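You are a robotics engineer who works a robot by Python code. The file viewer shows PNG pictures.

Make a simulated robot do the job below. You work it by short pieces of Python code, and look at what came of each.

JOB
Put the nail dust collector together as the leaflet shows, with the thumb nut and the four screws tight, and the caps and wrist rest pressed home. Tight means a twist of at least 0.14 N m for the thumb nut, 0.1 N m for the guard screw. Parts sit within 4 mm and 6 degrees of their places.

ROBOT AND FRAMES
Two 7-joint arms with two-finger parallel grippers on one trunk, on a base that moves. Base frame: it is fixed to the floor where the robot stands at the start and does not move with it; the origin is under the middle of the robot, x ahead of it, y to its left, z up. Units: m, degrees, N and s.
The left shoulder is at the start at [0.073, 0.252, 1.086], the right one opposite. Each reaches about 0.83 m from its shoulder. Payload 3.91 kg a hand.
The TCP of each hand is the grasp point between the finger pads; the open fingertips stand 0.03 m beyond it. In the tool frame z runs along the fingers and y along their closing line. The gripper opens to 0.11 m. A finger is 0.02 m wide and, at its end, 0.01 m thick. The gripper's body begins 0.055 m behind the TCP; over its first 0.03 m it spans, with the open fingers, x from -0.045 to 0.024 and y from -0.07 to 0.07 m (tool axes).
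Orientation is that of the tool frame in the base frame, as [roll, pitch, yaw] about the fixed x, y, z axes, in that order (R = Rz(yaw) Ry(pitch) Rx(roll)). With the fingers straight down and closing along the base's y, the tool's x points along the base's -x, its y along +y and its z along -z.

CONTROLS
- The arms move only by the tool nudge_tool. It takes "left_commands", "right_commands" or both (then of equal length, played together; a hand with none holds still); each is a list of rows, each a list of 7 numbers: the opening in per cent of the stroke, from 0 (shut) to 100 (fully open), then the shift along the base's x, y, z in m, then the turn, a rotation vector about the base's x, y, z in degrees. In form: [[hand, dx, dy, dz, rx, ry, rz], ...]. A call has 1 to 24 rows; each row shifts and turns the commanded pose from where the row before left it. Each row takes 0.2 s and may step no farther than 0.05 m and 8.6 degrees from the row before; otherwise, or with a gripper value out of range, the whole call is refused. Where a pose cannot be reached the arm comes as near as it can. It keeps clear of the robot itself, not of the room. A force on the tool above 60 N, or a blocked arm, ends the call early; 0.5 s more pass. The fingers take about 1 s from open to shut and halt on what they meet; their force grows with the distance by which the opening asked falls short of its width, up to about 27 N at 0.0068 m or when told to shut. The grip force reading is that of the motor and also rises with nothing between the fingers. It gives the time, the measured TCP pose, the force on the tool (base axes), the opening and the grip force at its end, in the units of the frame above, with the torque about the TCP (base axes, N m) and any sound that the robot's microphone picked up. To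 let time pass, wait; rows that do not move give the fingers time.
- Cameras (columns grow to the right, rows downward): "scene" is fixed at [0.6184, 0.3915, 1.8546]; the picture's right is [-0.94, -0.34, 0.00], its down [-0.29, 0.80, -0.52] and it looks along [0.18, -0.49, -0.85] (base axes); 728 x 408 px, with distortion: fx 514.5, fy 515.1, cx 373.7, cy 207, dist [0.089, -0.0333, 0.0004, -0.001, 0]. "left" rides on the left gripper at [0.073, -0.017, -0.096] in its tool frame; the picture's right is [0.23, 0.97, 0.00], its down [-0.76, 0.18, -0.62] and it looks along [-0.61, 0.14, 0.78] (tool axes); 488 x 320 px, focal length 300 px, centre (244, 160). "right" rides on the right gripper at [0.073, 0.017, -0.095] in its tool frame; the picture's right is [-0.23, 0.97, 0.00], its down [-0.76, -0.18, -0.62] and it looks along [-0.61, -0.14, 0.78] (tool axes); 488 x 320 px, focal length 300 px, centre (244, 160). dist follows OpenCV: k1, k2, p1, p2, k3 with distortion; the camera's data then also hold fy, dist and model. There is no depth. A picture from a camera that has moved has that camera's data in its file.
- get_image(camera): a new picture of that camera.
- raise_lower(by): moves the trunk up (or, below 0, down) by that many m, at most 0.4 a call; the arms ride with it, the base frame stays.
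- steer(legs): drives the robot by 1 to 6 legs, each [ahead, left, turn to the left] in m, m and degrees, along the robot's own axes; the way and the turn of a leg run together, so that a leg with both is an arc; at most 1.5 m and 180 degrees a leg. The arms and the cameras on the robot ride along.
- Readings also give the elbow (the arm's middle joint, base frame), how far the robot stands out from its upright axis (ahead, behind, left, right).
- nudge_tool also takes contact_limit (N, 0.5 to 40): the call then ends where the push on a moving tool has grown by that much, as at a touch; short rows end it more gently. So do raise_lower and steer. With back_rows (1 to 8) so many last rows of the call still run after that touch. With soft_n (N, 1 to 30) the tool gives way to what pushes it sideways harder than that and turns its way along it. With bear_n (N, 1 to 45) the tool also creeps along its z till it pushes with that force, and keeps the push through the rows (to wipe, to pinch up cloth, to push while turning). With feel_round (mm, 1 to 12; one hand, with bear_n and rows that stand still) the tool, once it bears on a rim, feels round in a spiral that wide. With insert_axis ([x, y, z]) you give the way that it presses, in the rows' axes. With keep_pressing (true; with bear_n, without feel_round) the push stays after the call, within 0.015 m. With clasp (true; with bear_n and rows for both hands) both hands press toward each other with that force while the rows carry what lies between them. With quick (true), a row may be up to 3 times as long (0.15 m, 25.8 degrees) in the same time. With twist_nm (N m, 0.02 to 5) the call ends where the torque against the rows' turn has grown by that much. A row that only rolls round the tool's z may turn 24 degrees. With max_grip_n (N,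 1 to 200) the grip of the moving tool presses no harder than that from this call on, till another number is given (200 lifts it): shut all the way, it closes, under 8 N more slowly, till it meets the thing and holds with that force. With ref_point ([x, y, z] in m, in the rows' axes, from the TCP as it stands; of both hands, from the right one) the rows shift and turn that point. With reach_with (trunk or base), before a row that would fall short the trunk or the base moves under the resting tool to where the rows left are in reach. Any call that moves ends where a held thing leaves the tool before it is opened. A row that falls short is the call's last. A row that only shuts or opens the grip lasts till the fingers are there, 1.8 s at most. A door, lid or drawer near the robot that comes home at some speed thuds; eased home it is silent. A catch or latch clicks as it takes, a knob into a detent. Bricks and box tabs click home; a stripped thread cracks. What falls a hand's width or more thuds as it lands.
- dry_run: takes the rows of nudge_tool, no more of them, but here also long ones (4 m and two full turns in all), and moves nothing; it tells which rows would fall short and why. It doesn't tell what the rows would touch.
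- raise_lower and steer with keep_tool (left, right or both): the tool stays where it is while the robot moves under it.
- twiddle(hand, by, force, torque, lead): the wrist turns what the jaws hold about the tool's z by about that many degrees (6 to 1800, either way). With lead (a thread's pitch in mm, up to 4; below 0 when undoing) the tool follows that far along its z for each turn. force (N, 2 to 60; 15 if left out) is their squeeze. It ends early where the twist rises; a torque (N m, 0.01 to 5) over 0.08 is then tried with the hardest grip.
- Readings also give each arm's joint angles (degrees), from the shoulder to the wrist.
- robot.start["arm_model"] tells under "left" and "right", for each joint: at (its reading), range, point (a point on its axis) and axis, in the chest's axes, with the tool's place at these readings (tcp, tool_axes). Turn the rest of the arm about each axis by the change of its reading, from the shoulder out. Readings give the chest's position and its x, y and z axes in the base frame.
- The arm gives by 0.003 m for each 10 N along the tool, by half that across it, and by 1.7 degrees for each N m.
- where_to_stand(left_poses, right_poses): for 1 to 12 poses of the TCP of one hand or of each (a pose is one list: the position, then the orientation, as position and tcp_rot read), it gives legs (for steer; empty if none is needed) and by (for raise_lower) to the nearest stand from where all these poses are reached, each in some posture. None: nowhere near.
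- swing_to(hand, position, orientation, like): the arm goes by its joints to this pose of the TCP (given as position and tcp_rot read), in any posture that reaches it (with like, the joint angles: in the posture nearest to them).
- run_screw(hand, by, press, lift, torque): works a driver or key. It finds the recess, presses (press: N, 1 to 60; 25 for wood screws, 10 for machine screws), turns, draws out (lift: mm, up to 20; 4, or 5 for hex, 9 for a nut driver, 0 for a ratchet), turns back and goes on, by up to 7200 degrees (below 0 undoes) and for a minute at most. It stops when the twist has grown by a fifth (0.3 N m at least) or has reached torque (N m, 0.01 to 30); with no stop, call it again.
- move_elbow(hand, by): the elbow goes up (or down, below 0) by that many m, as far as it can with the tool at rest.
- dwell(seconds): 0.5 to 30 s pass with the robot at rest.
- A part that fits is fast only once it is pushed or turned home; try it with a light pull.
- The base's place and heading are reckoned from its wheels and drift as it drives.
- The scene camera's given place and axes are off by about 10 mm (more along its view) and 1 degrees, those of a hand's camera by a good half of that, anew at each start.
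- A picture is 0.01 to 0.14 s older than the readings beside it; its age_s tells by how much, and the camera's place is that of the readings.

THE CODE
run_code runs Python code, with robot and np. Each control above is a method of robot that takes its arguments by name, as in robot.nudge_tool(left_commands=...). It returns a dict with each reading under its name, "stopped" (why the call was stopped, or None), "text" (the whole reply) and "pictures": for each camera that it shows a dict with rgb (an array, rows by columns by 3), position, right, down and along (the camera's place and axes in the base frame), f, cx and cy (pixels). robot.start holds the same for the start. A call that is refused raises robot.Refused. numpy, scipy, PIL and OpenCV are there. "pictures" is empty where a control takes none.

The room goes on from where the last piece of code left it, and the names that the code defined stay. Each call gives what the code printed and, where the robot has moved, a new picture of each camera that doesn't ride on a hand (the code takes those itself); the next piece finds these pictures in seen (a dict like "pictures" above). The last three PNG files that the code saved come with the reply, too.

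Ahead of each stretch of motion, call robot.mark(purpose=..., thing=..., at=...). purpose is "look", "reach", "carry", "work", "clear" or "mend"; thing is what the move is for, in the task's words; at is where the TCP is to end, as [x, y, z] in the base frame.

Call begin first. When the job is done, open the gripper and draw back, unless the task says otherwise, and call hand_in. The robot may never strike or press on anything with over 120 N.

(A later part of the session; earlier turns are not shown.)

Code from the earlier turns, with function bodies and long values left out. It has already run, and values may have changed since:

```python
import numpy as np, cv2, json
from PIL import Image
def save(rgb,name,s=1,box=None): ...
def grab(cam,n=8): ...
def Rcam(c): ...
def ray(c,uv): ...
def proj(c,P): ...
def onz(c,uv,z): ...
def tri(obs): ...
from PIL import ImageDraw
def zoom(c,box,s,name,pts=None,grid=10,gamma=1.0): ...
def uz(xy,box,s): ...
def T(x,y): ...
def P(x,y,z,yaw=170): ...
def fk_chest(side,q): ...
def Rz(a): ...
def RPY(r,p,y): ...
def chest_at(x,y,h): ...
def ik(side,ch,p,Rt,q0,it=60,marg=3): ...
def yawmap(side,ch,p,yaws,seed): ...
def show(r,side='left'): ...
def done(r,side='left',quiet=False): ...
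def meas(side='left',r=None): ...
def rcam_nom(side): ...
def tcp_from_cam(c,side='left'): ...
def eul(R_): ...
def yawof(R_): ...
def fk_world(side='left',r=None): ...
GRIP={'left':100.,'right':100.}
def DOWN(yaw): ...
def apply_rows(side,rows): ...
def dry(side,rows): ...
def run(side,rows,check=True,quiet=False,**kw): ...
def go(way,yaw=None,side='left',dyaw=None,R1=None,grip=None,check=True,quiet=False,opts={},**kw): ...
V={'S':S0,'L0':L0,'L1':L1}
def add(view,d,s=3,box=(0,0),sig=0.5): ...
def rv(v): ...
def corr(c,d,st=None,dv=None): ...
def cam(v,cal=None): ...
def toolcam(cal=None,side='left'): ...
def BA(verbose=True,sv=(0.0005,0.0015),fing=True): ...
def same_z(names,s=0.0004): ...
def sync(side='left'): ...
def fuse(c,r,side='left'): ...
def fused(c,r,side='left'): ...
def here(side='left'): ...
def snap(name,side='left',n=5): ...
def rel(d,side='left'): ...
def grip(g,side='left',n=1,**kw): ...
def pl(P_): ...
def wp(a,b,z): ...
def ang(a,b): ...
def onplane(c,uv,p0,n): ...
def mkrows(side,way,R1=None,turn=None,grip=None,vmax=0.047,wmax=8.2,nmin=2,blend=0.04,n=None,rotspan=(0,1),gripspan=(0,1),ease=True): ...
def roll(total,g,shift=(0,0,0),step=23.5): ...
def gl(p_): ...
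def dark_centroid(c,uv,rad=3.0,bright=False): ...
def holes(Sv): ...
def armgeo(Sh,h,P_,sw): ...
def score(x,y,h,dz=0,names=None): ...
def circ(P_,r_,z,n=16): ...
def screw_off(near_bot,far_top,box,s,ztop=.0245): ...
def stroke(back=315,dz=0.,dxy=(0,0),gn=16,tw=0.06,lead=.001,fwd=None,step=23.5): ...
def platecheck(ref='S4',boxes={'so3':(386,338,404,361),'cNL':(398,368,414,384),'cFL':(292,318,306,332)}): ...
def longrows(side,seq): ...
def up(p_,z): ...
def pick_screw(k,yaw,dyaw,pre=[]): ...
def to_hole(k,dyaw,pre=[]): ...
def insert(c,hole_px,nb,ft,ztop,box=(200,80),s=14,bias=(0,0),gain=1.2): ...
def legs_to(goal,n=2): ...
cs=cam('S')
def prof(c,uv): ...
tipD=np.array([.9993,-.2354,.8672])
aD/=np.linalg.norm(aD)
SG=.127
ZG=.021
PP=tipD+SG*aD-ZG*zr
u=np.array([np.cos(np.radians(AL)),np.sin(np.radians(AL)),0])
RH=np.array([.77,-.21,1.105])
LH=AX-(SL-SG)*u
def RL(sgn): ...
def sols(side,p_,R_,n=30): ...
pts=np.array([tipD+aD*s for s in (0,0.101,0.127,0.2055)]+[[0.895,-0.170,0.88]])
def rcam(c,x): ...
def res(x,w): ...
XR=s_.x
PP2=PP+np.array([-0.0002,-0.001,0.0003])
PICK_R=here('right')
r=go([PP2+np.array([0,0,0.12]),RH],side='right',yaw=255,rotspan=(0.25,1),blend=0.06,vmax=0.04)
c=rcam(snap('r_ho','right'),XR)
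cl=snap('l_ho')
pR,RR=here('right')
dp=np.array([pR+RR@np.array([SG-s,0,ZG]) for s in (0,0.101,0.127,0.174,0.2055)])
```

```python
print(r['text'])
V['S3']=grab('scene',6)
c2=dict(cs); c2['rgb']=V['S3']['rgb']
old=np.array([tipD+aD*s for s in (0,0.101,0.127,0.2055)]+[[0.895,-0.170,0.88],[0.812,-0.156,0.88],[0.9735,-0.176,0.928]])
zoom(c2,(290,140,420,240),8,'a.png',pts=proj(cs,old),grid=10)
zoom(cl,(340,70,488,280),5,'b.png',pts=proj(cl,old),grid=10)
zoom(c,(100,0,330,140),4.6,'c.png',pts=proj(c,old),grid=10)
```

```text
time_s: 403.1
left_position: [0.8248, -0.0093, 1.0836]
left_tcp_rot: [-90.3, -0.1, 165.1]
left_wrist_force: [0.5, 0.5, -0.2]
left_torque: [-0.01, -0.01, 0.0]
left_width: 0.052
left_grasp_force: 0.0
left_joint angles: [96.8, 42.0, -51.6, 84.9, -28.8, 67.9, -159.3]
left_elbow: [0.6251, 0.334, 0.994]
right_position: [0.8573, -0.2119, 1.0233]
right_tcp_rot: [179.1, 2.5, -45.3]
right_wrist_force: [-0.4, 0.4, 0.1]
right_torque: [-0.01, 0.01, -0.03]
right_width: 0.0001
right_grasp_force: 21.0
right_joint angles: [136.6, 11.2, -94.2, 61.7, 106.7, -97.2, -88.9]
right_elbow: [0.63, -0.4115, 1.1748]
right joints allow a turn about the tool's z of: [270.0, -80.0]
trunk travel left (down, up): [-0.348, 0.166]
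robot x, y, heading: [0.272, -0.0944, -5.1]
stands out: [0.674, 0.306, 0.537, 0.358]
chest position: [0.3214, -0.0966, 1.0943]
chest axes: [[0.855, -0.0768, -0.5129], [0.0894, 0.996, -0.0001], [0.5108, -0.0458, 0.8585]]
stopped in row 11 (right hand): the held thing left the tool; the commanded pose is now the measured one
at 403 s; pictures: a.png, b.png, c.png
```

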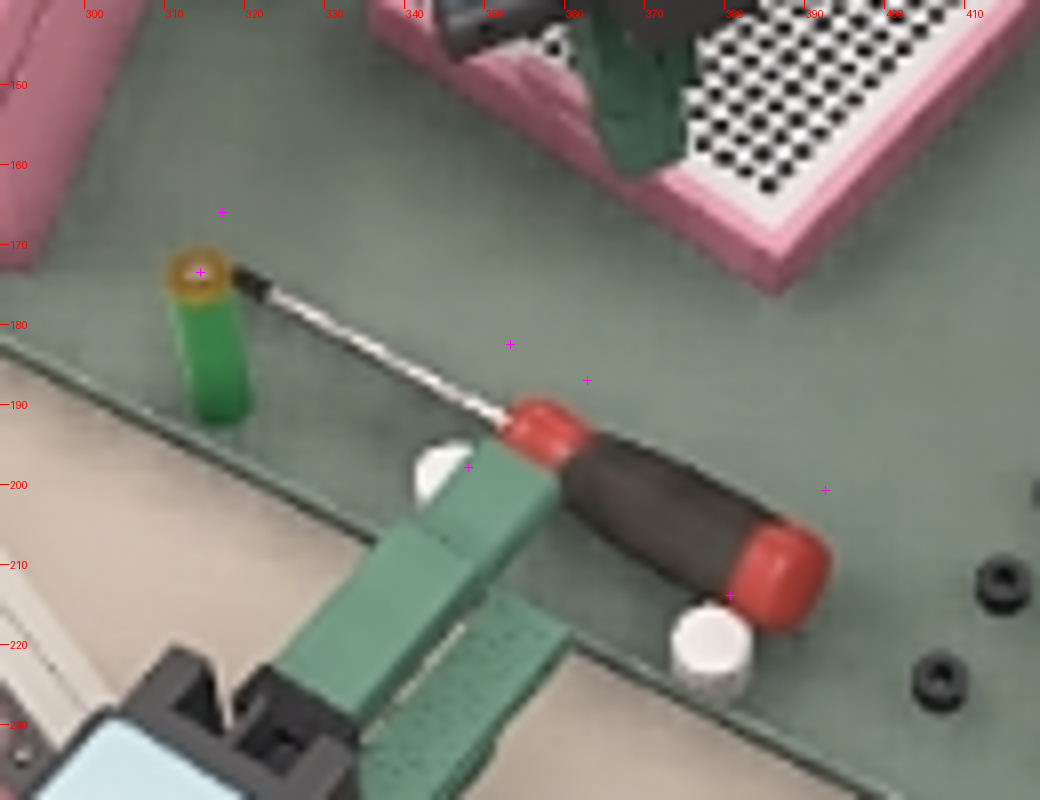

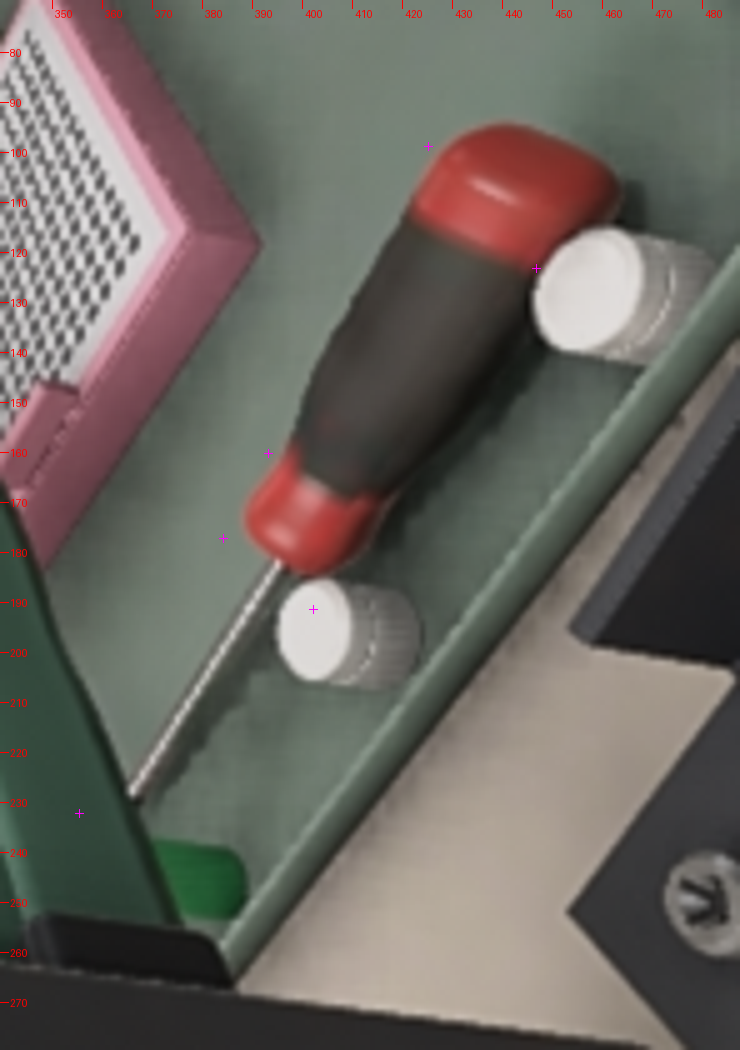

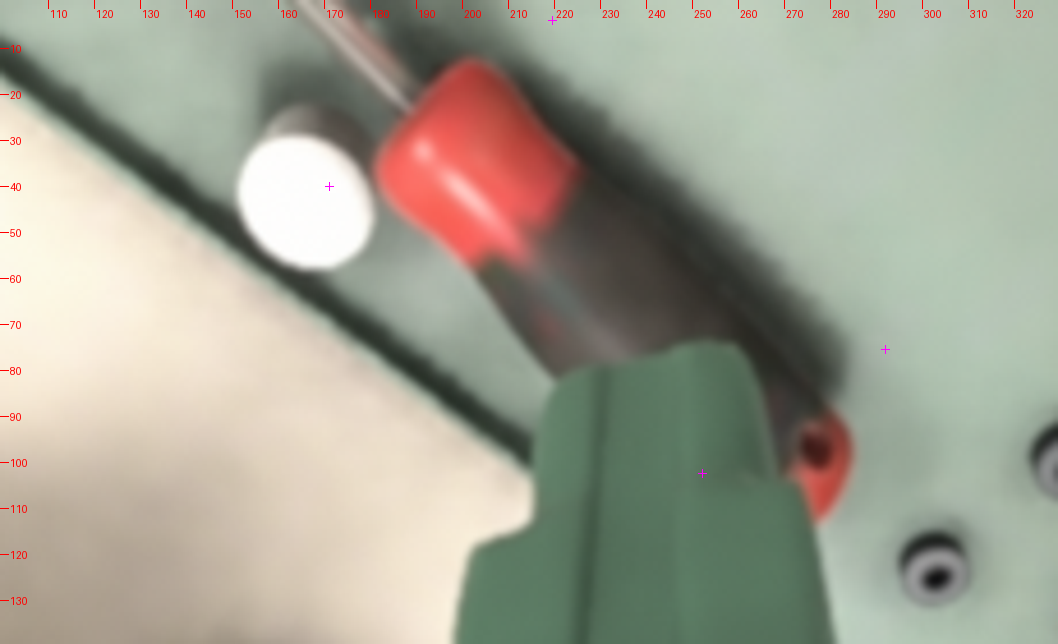

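```python
cR=c
def tri3(L):
    A=np.zeros((3,3)); b=np.zeros(3)
    for cc,px,w in L:
        o=np.array(cc['position']); d=onz(cc,px,0.5)-o; d/=np.linalg.norm(d)
        M=(np.eye(3)-np.outer(d,d))*w; A+=M; b+=M@o
    X=np.linalg.solve(A,b); return X,[np.round(proj(cc,X)[0]-px,1).tolist() for cc,px,w in L]
J=tri3([(cl,(395.5,182),1),(cs,(352.7,192),.3),(cR,(189,23),1)]); print('junction',J)
K=tri3([(cl,(366,229),1),(cs,(322.8,176.2),.5)]); print('black start',K)
C1=tri3([(cl,(402.5,195.3),1),(cR,(165.8,43.3),1)]); print('cap1',C1)
C2=tri3([(cl,(457.5,127.5),1),(cs,(378.4,219.3),.5)]); print('cap2',C2)
a2=J[0]-K[0]; print(np.linalg.norm(a2)); a2/=np.linalg.norm(a2); print(a2)
```

```text
junction (array([ 0.8905, -0.1878,  0.8794]), [[0.3, -1.7], [0.1, 0.4], [-2.9, -0.7]])
black start (array([ 0.974 , -0.209 ,  0.8732]), [[0.0, -0.2], [-0.2, 0.0]])
cap1 (array([ 0.8976, -0.166 ,  0.8809]), [[0.0, -0.0], [-0.1, -0.0]])
cap2 (array([ 0.8117, -0.1405,  0.8814]), [[-0.1, 0.2], [0.2, 0.1]])
0.08635980363880698
[-0.9668  0.2453  0.0719]
at 403 s; pictures: none, as the robot has not moved
```

```python
def drvpts(J,a,prof,n=24):
    e1=np.cross(a,[0,0,1.]); e1/=np.linalg.norm(e1); e2=np.cross(a,e1); out=[]
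    for s,rr in prof:
        t=np.linspace(0,2*np.pi,n,endpoint=False)
        out.append(J+a*(s-0.101)+rr*(np.outer(np.cos(t),e1)+np.outer(np.sin(t),e2)))
    return out
prof=[(0,0.001),(0.05,0.003),(0.101,0.003),(0.110,0.014),(0.126,0.0113),(0.147,0.0148),(0.167,0.016),(0.190,0.0167),(0.2055,0.008)]
def overlay(c,box,s,name,rings,gamma=1.0):
    zoom(c,box,s,name,grid=10,gamma=gamma); im=Image.open(name); d=ImageDraw.Draw(im)
    for R_ in rings:
        q=(proj(c,R_)-np.array(box[:2])+.5)*s; d.line([tuple(x) for x in np.r_[q,q[:1]]],fill=(0,255,255))
    im.save(name)
J2=np.array([0.8905,-0.1880,0.8785]); a2=np.array([-0.969,0.245,0.035]); a2/=np.linalg.norm(a2)
rg=drvpts(J2,a2,prof)
overlay(cl,(350,80,488,250),6,'a.png',rg); overlay(c2,(305,160,405,235),10,'b.png',rg); overlay(cR,(140,0,300,130),6,'c.png',rg)
```

```text
at 403 s; pictures: a.png, b.png, c.png
```

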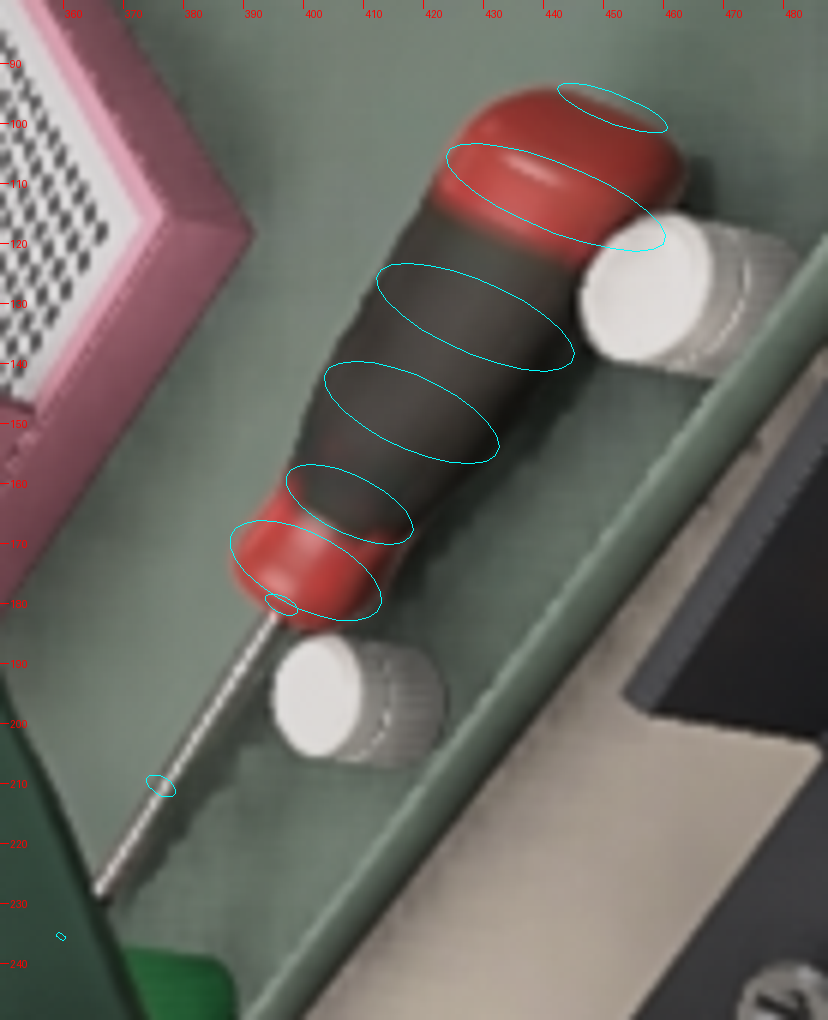

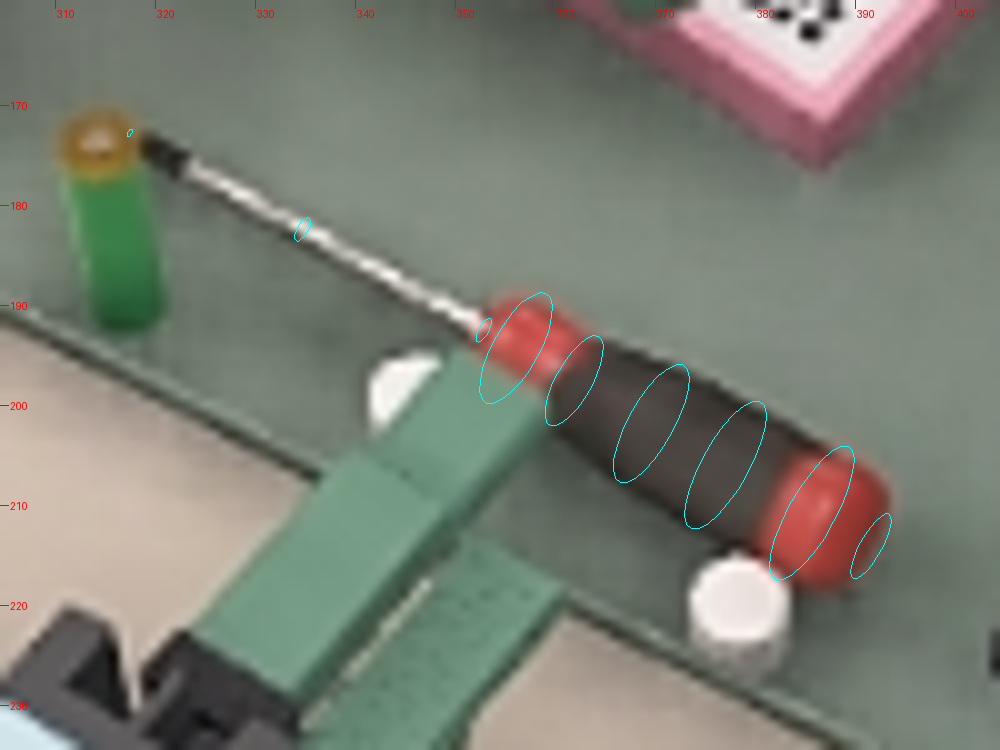

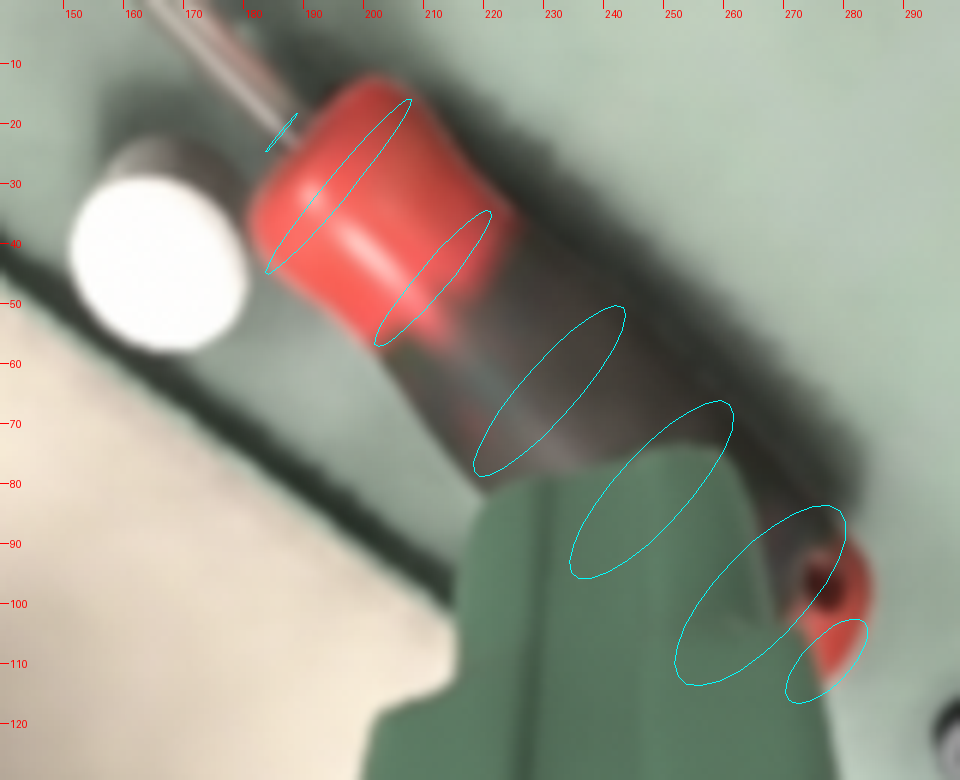

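```python
SG=0.152
xr=-a2; zr2=np.array([0,0,-1.])-xr*(-xr[2]); zr2/=np.linalg.norm(zr2); RP3=np.stack([xr,np.cross(zr2,xr),zr2],1)
ax_=J2+a2*(SG-0.101); ZG=(0.8960-ax_[2]); PP3=ax_-zr2*ZG; print(PP3,ZG,eul(RP3))
robot.mark(purpose='mend',thing='screwdriver',at=[float(x) for x in PP3])
GRIP['right']=0.0
r=go([PP3-zr2*0.075,PP3],side='right',R1=RP3,grip=42,gripspan=(0,0.4),rotspan=(0,0.55),vmax=0.025,blend=0.03)
c=rcam(snap('r_pp3','right'),XR)
overlay(c,(100,0,380,230),4,'a.png',rg[2:])
```

```text
[ 0.8416 -0.1756  0.896 ] 0.01571518828770402 [180.       2.0056 -14.1892]
t 405.5 stopped: None
  right position=[0.8427, -0.1759, 0.8956] tcp_rot=[-180.0, 2.2, -14.3] wrist_force=[0.3, 0.3, 0.1] torque=[0.0, -0.01, -0.04] width=0.0458 grasp_force=0.1 joint angles=[124.7, 10.1, -96.9, 69.6, 97.9, -86.4, -112.0] elbow=[0.6472, -0.4055, 1.1066]
  >> right joints allow a turn about the tool's z of: [290.0, -60.0]
  cam-tcp [ 0.8418 -0.1761  0.8952] yaw 345.8 minus cmd mm [ 0.2 -0.4 -0.8] deg [ 0.04  0.17 -0.06]
at 406 s; pictures: scene, a.png
```

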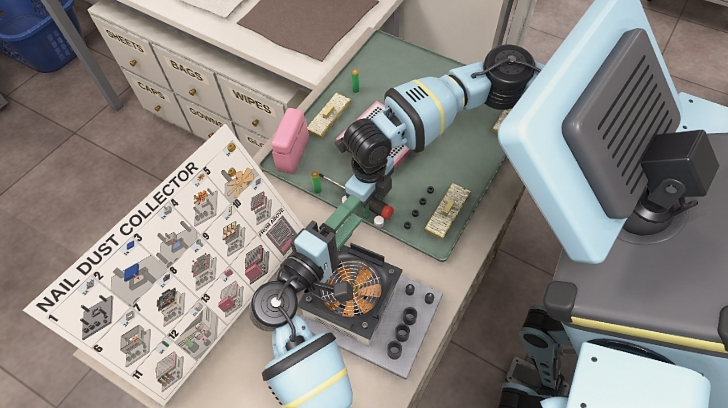

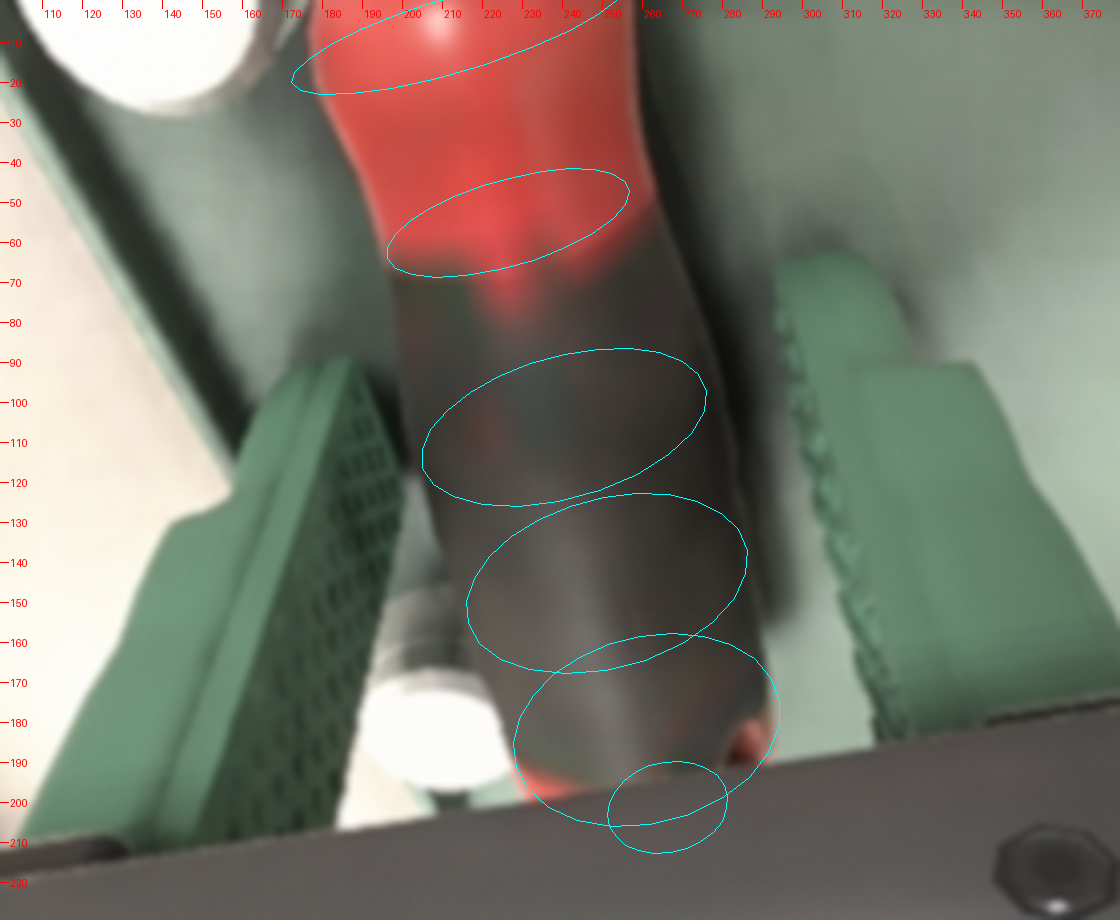

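```python
r=grip(0,side='right',n=2,max_grip_n=200)
c=rcam(snap('r_grip3','right'),XR); cl=snap('l_g3')
overlay(c,(100,0,380,230),4,'a.png',rg[2:])
overlay(cl,(340,60,488,250),5.5,'b.png',rg[:1])
PICK_R=here('right')
```

```text
t 406.3 stopped: None
  right position=[0.8427, -0.1759, 0.8956] tcp_rot=[-180.0, 2.2, -14.3] wrist_force=[-0.2, 0.9, 0.4] torque=[0.02, -0.01, 0.02] width=0.0329 grasp_force=27.4 joint angles=[124.7, 10.2, -96.9, 69.7, 97.9, -86.4, -112.0] elbow=[0.6472, -0.4055, 1.1066]
  >> right joints allow a turn about the tool's z of: [290.0, -60.0]
  cam-tcp [ 0.8418 -0.1762  0.8952] yaw 345.8 minus cmd mm [ 0.2 -0.5 -0.8] deg [ 0.04  0.16 -0.05]
at 406 s; pictures: scene, a.png, b.png
```

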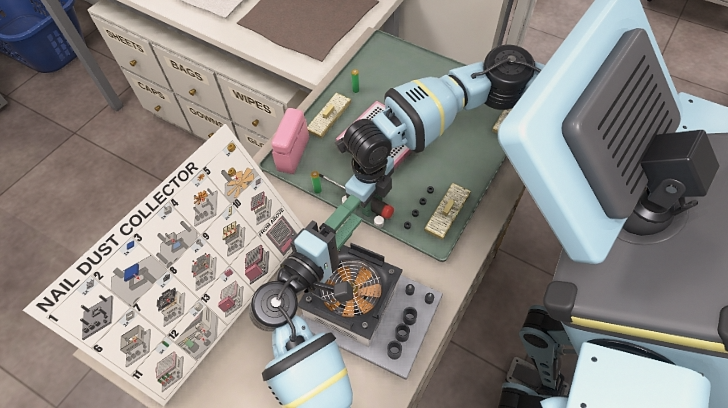

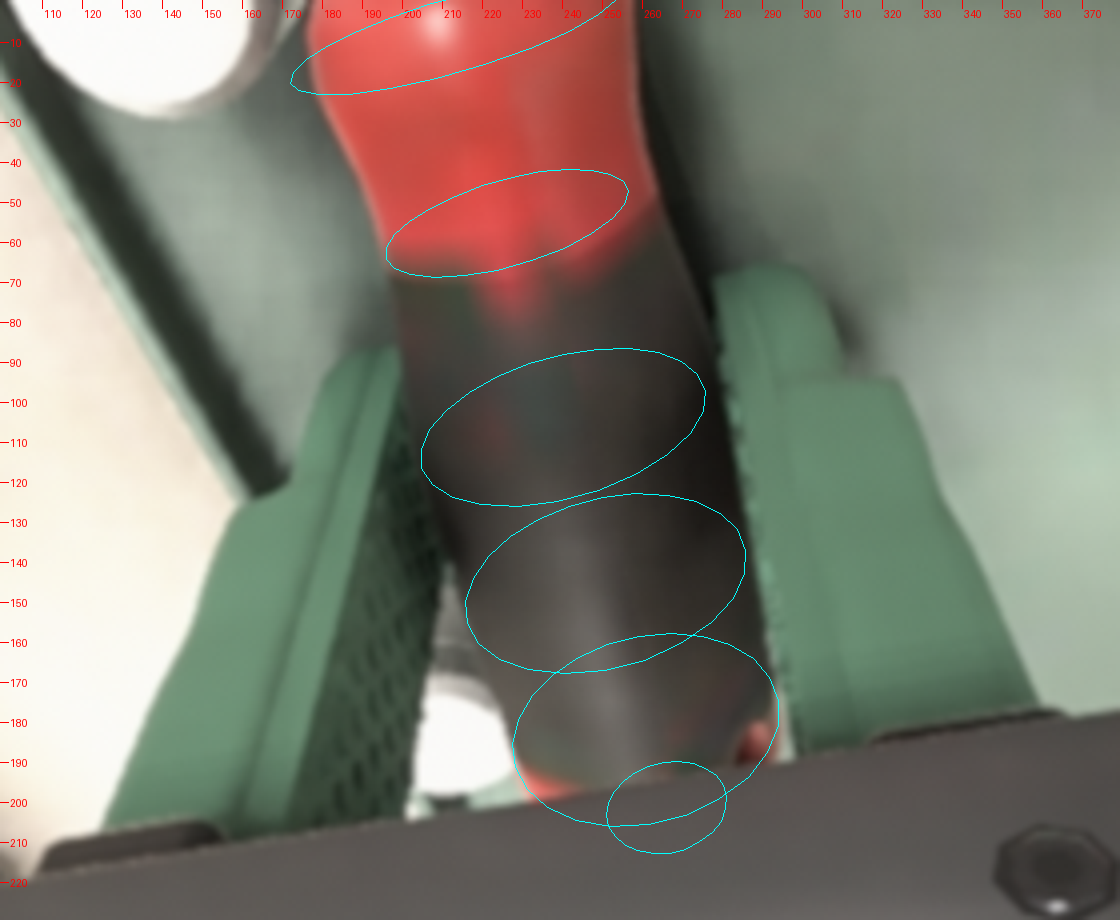

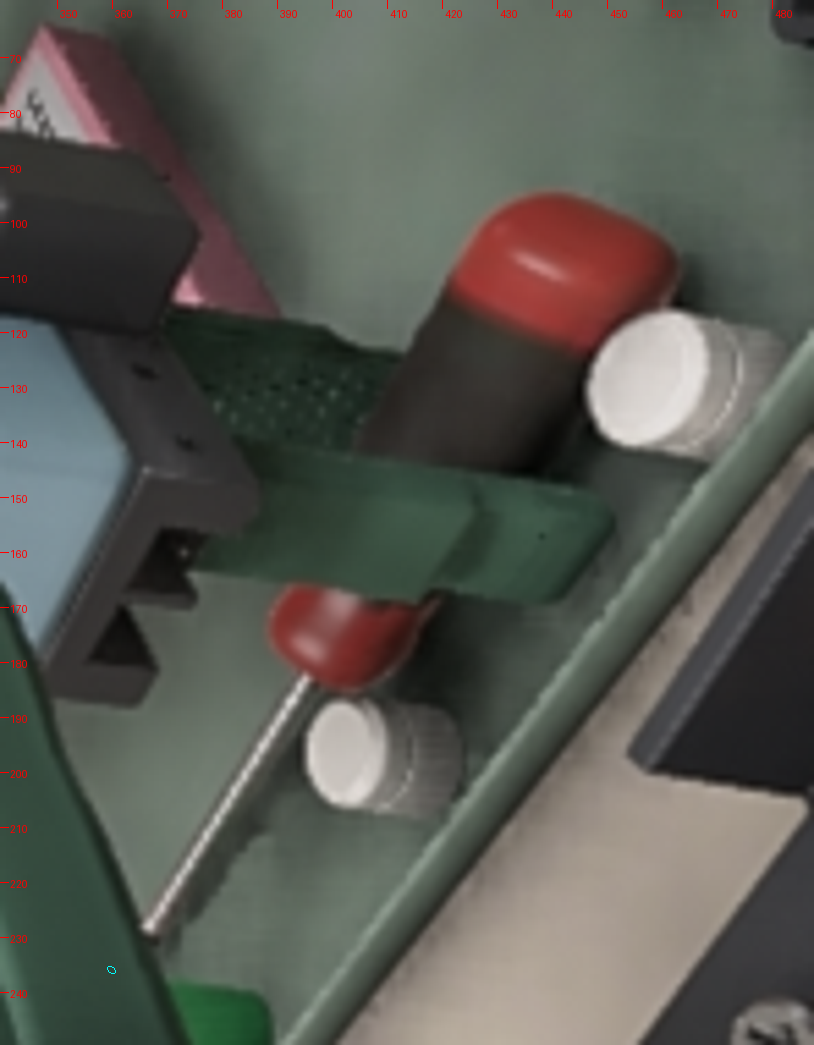

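```python
robot.mark(purpose='carry',thing='screwdriver',at=[float(x) for x in RH])
r=go([PP3+np.array([-0.001,-0.004,0.02])],side='right',vmax=0.007)
c=rcam(snap('r_lift3','right'),XR); cl=snap('l_l3')
pR,RR=here('right')
def inhand(pR,RR,rings): return [ (R_-PICK_R[0])@PICK_R[1]@RR.T+pR for R_ in rings]
rg2=inhand(pR,RR,rg)
overlay(c,(100,0,380,230),4,'a.png',rg2[2:])
overlay(cl,(320,60,488,250),5.5,'b.png',rg2)
```

```text
t 408.0 stopped: None
  right position=[0.8399, -0.1792, 0.9168] tcp_rot=[-180.0, 2.2, -14.3] wrist_force=[-0.5, 0.9, -0.6] torque=[0.02, 0.03, 0.0] width=0.0329 grasp_force=26.8 joint angles=[127.6, 10.7, -97.1, 70.2, 100.3, -87.6, -112.1] elbow=[0.6436, -0.4094, 1.12]
  >> right joints allow a turn about the tool's z of: [290.0, -60.0]
  cam-tcp [ 0.8402 -0.1795  0.9174] yaw 345.7 minus cmd mm [-0.4  0.1  1.4] deg [ 0.06  0.19 -0.11]
at 408 s; pictures: scene, a.png, b.png
```

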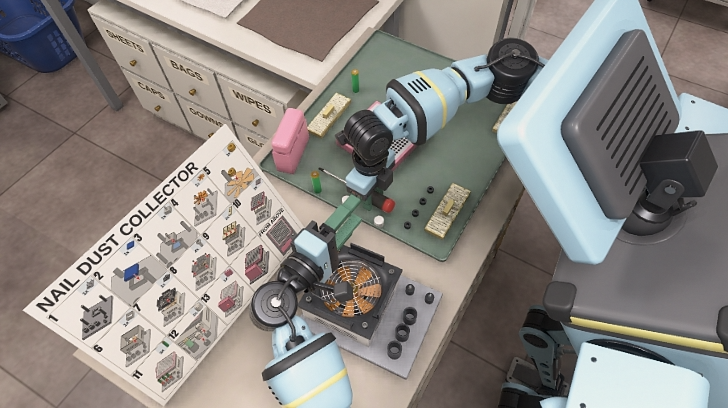

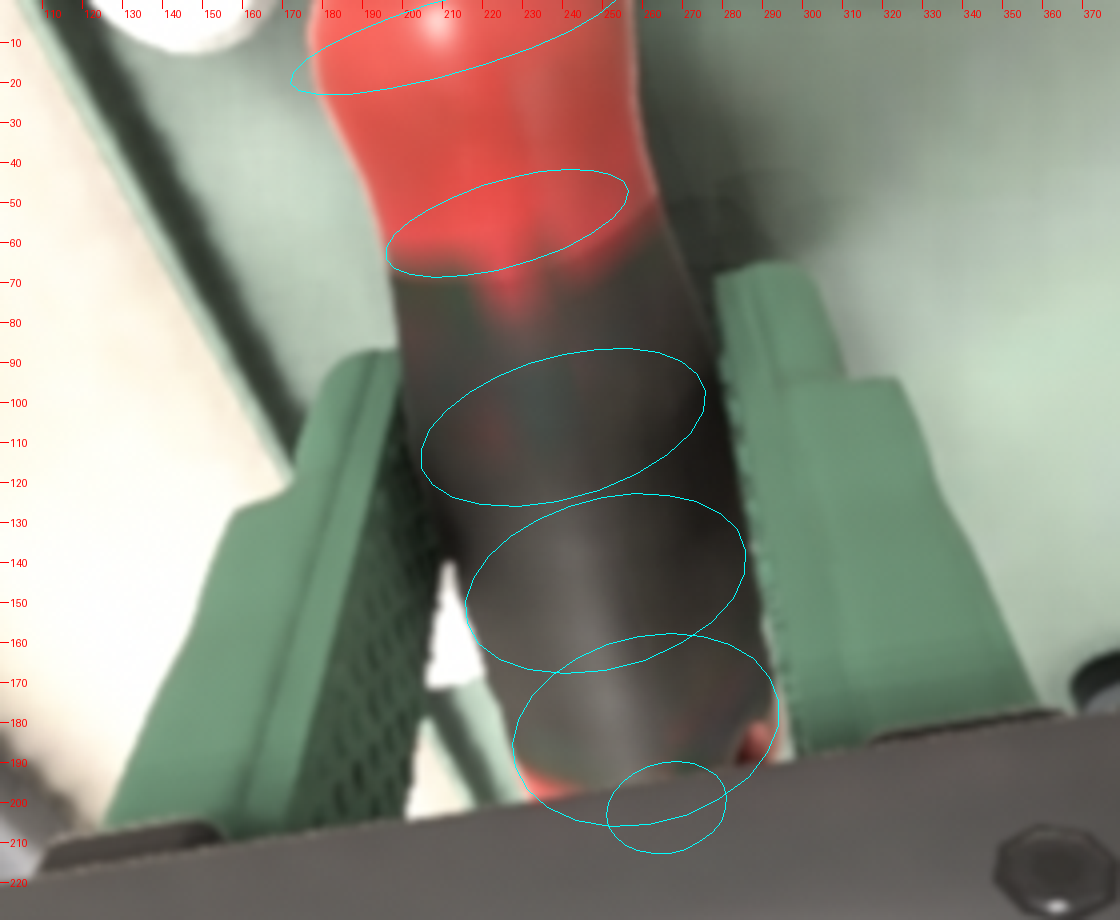

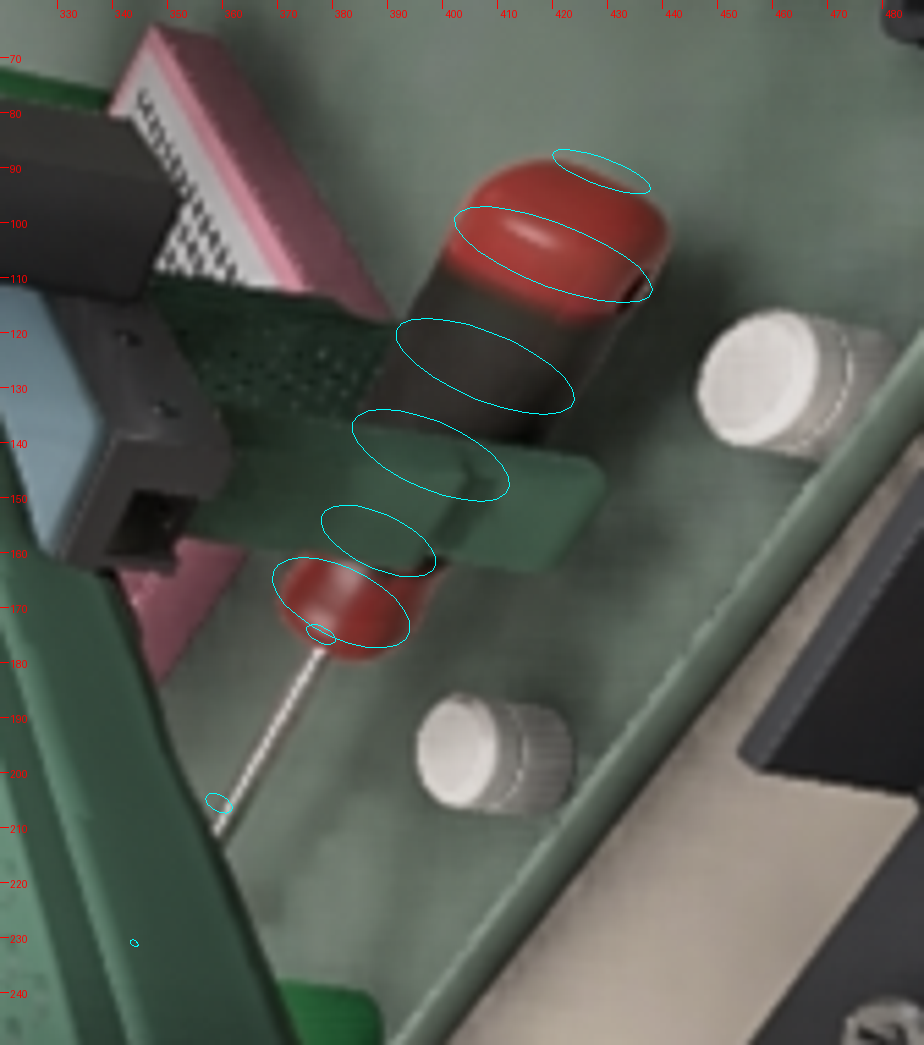

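```python
SL=0.189
RH=LH+u*(SL-SG)+np.array([0,0,0.0150]); print(RH)
robot.mark(purpose='carry',thing='screwdriver',at=[float(x) for x in RH])
r=go([np.array([0.835,-0.185,1.0]),RH],side='right',yaw=255,rotspan=(0.15,1),blend=0.06,vmax=0.03,wmax=7)
c=rcam(snap('r_ho','right'),XR); cl=snap('l_ho')
pR,RR=here('right'); rg2=inhand(pR,RR,rg)
overlay(c,(100,0,380,230),4,'a.png',rg2[2:])
overlay(cl,(140,40,360,260),4.5,'b.png',rg2)
```

```text
[ 0.7726 -0.2003  1.099 ]
t 412.0 stopped: None
  right position=[0.7735, -0.2007, 1.0992] tcp_rot=[-179.9, -0.1, -104.8] wrist_force=[-0.6, -0.7, -0.5] torque=[0.03, -0.01, 0.0] width=0.0329 grasp_force=27.1 joint angles=[149.7, 17.7, -96.2, 82.0, 117.0, -96.7, -15.9] elbow=[0.5942, -0.4471, 1.2406]
  >> right joints allow a turn about the tool's z of: [200.0, -160.0]
  cam-tcp [ 0.7722 -0.2002  1.0999] yaw 255.2 minus cmd mm [-0.3  0.1  0.9] deg [-0.12  0.03  0.19]
at 412 s; pictures: scene, a.png, b.png
```

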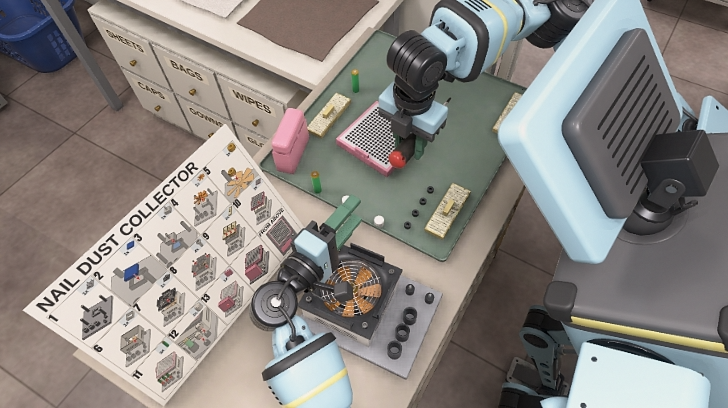

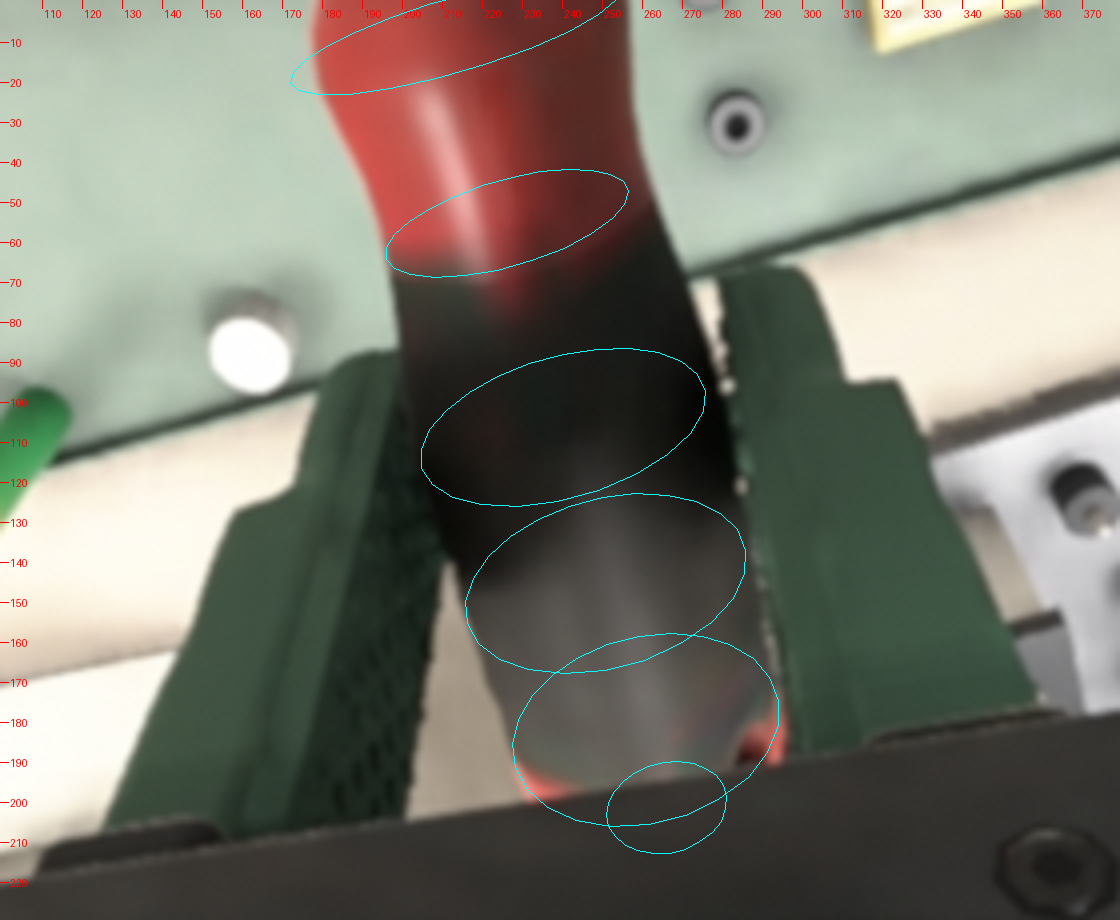

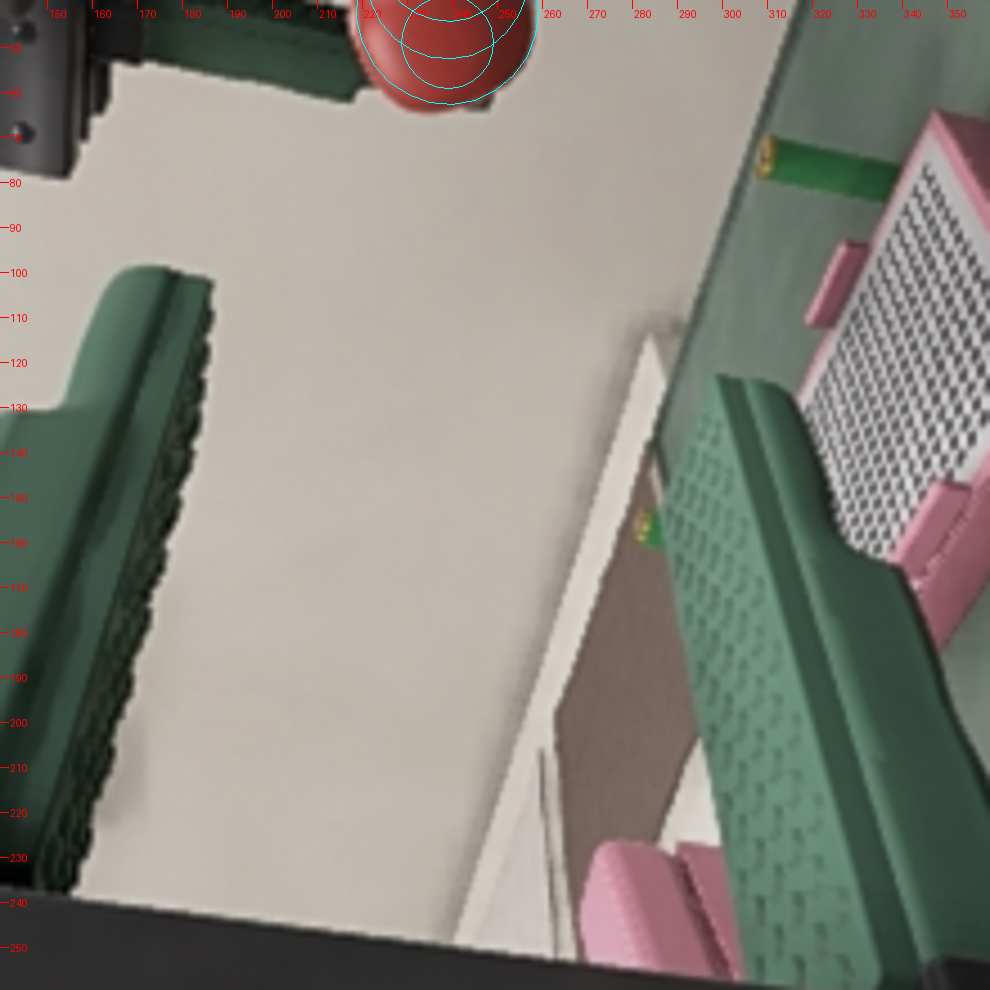

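```python
axp=pR+RR@np.array([0,0,0.0150])
LH2=axp-u*(SL-SG); print(LH2)
robot.mark(purpose='reach',thing='screwdriver',at=[float(x) for x in LH2])
r=go([LH2],side='left',vmax=0.03)
c=rcam(snap('r_ho2','right'),XR); cl=snap('l_ho2')
pR,RR=here('right'); rg2=inhand(pR,RR,rg)
overlay(c,(100,0,380,230),4,'a.png',rg2[2:])
overlay(cl,(130,0,350,240),4.5,'b.png',rg2)
```

```text
[ 0.7818 -0.1645  1.0849]
t 414.2 stopped: None
  left position=[0.781, -0.1648, 1.0853] tcp_rot=[-90.3, -0.1, 165.1] wrist_force=[-0.5, 0.3, 1.1] torque=[-0.02, 0.0, 0.04] width=0.052 grasp_force=0.2 joint angles=[99.5, 27.7, -58.8, 91.6, -39.0, 48.3, -152.0] elbow=[0.6639, 0.2576, 0.9881]
  >> left joints allow a turn about the tool's z of: [30.0, -360.0]
  cam-tcp [ 0.7815 -0.1649  1.0847] yaw 165.0 minus cmd mm [-0.3 -0.4 -0.3] deg [ 0.21  0.08 -0.01]
at 414 s; pictures: scene, a.png, b.png
```

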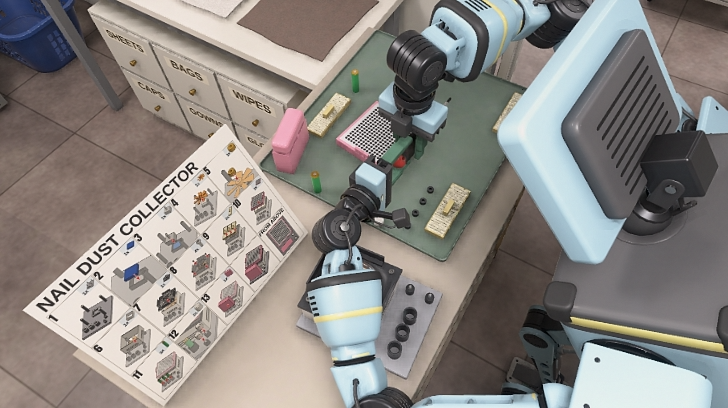

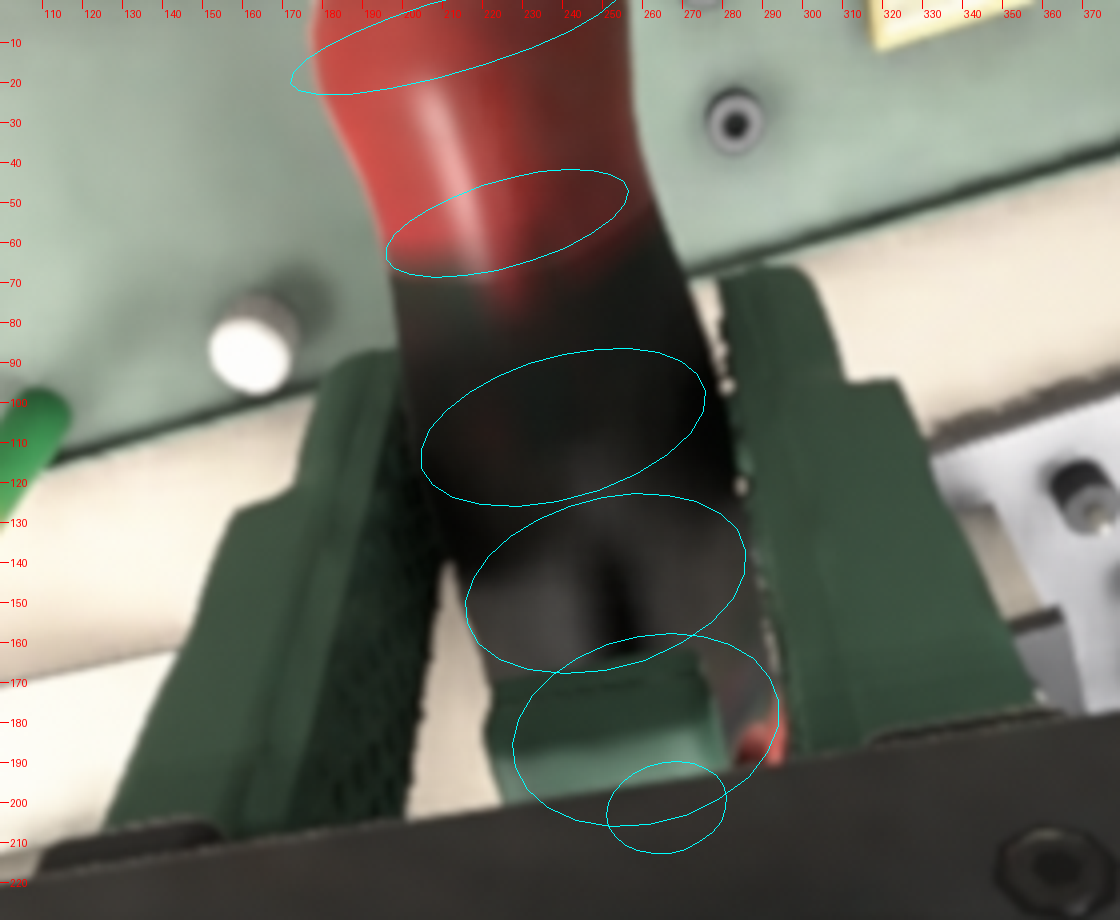

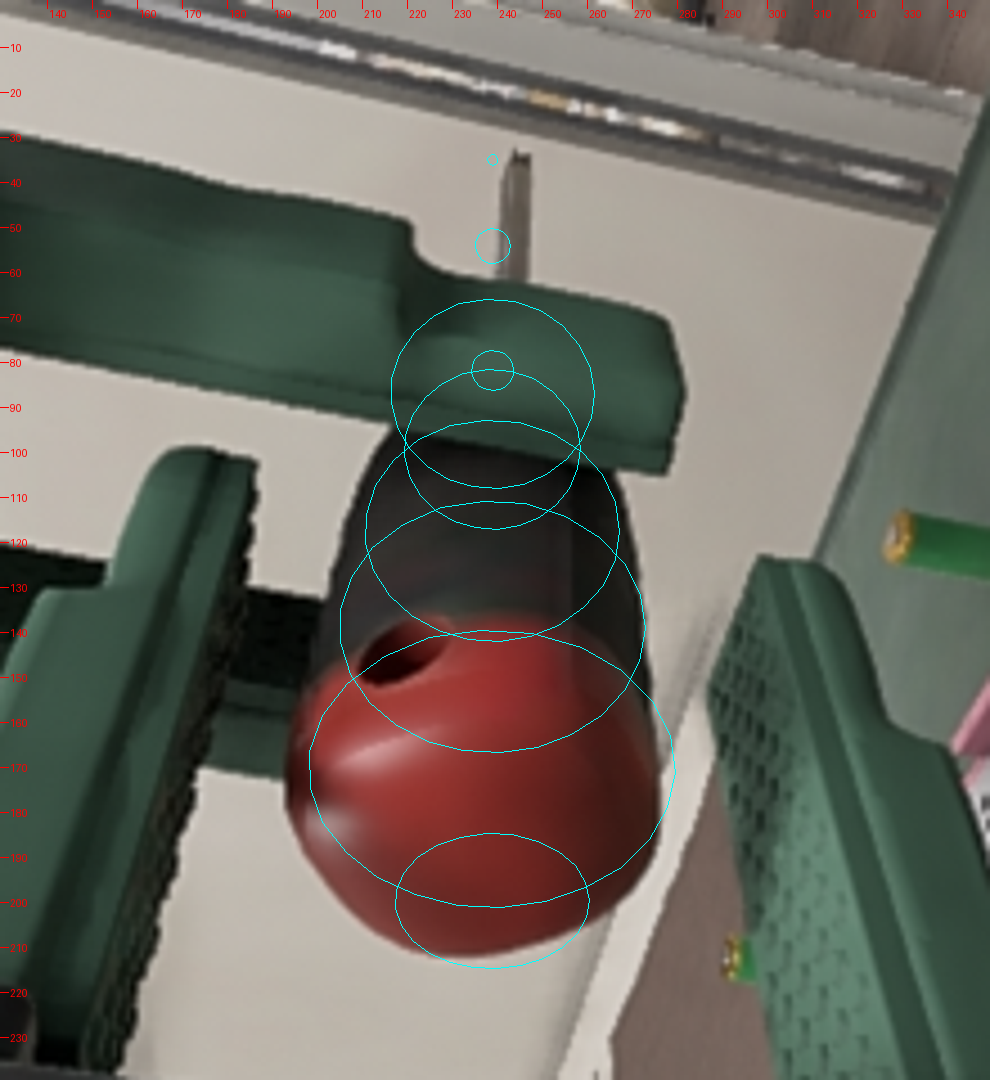

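```python
r=grip(0,side='left',n=2,max_grip_n=200)
show(r,'right')
cl=snap('l_ho3'); pL,RLL=here('left')
axl=np.array([pL+RLL@np.array([0,0,z]) for z in (-0.0165,0,0.03,0.088,0.14,SL)])
zoom(cl,(130,0,350,240),4.5,'b.png',pts=proj(cl,axl),grid=10)
```

```text
t 415.2 stopped: None
  left position=[0.7811, -0.1651, 1.0857] tcp_rot=[-90.0, -0.1, 165.0] wrist_force=[-0.5, -0.5, 1.9] torque=[0.0, -0.03, 0.01] width=0.0327 grasp_force=27.5 joint angles=[99.5, 27.6, -58.7, 91.6, -39.0, 48.3, -152.0] elbow=[0.6644, 0.2578, 0.9854]
  >> left joints allow a turn about the tool's z of: [30.0, -360.0]
  cam-tcp [ 0.7815 -0.1652  1.0852] yaw 164.9 minus cmd mm [-0.3 -0.7  0.2] deg [ 0.06  0.1  -0.06]
t 415.2 stopped: None
  right position=[0.772, -0.1998, 1.0991] tcp_rot=[180.0, -0.2, -104.8] wrist_force=[0.0, -0.1, -1.7] torque=[-0.01, 0.02, 0.0] width=0.0329 grasp_force=26.4 joint angles=[149.8, 17.6, -96.2, 81.9, 117.0, -96.9, -16.0] elbow=[0.5953, -0.4469, 1.239]
  >> left joints allow a turn about the tool's z of: [30.0, -360.0]
at 415 s; pictures: scene, b.png
```

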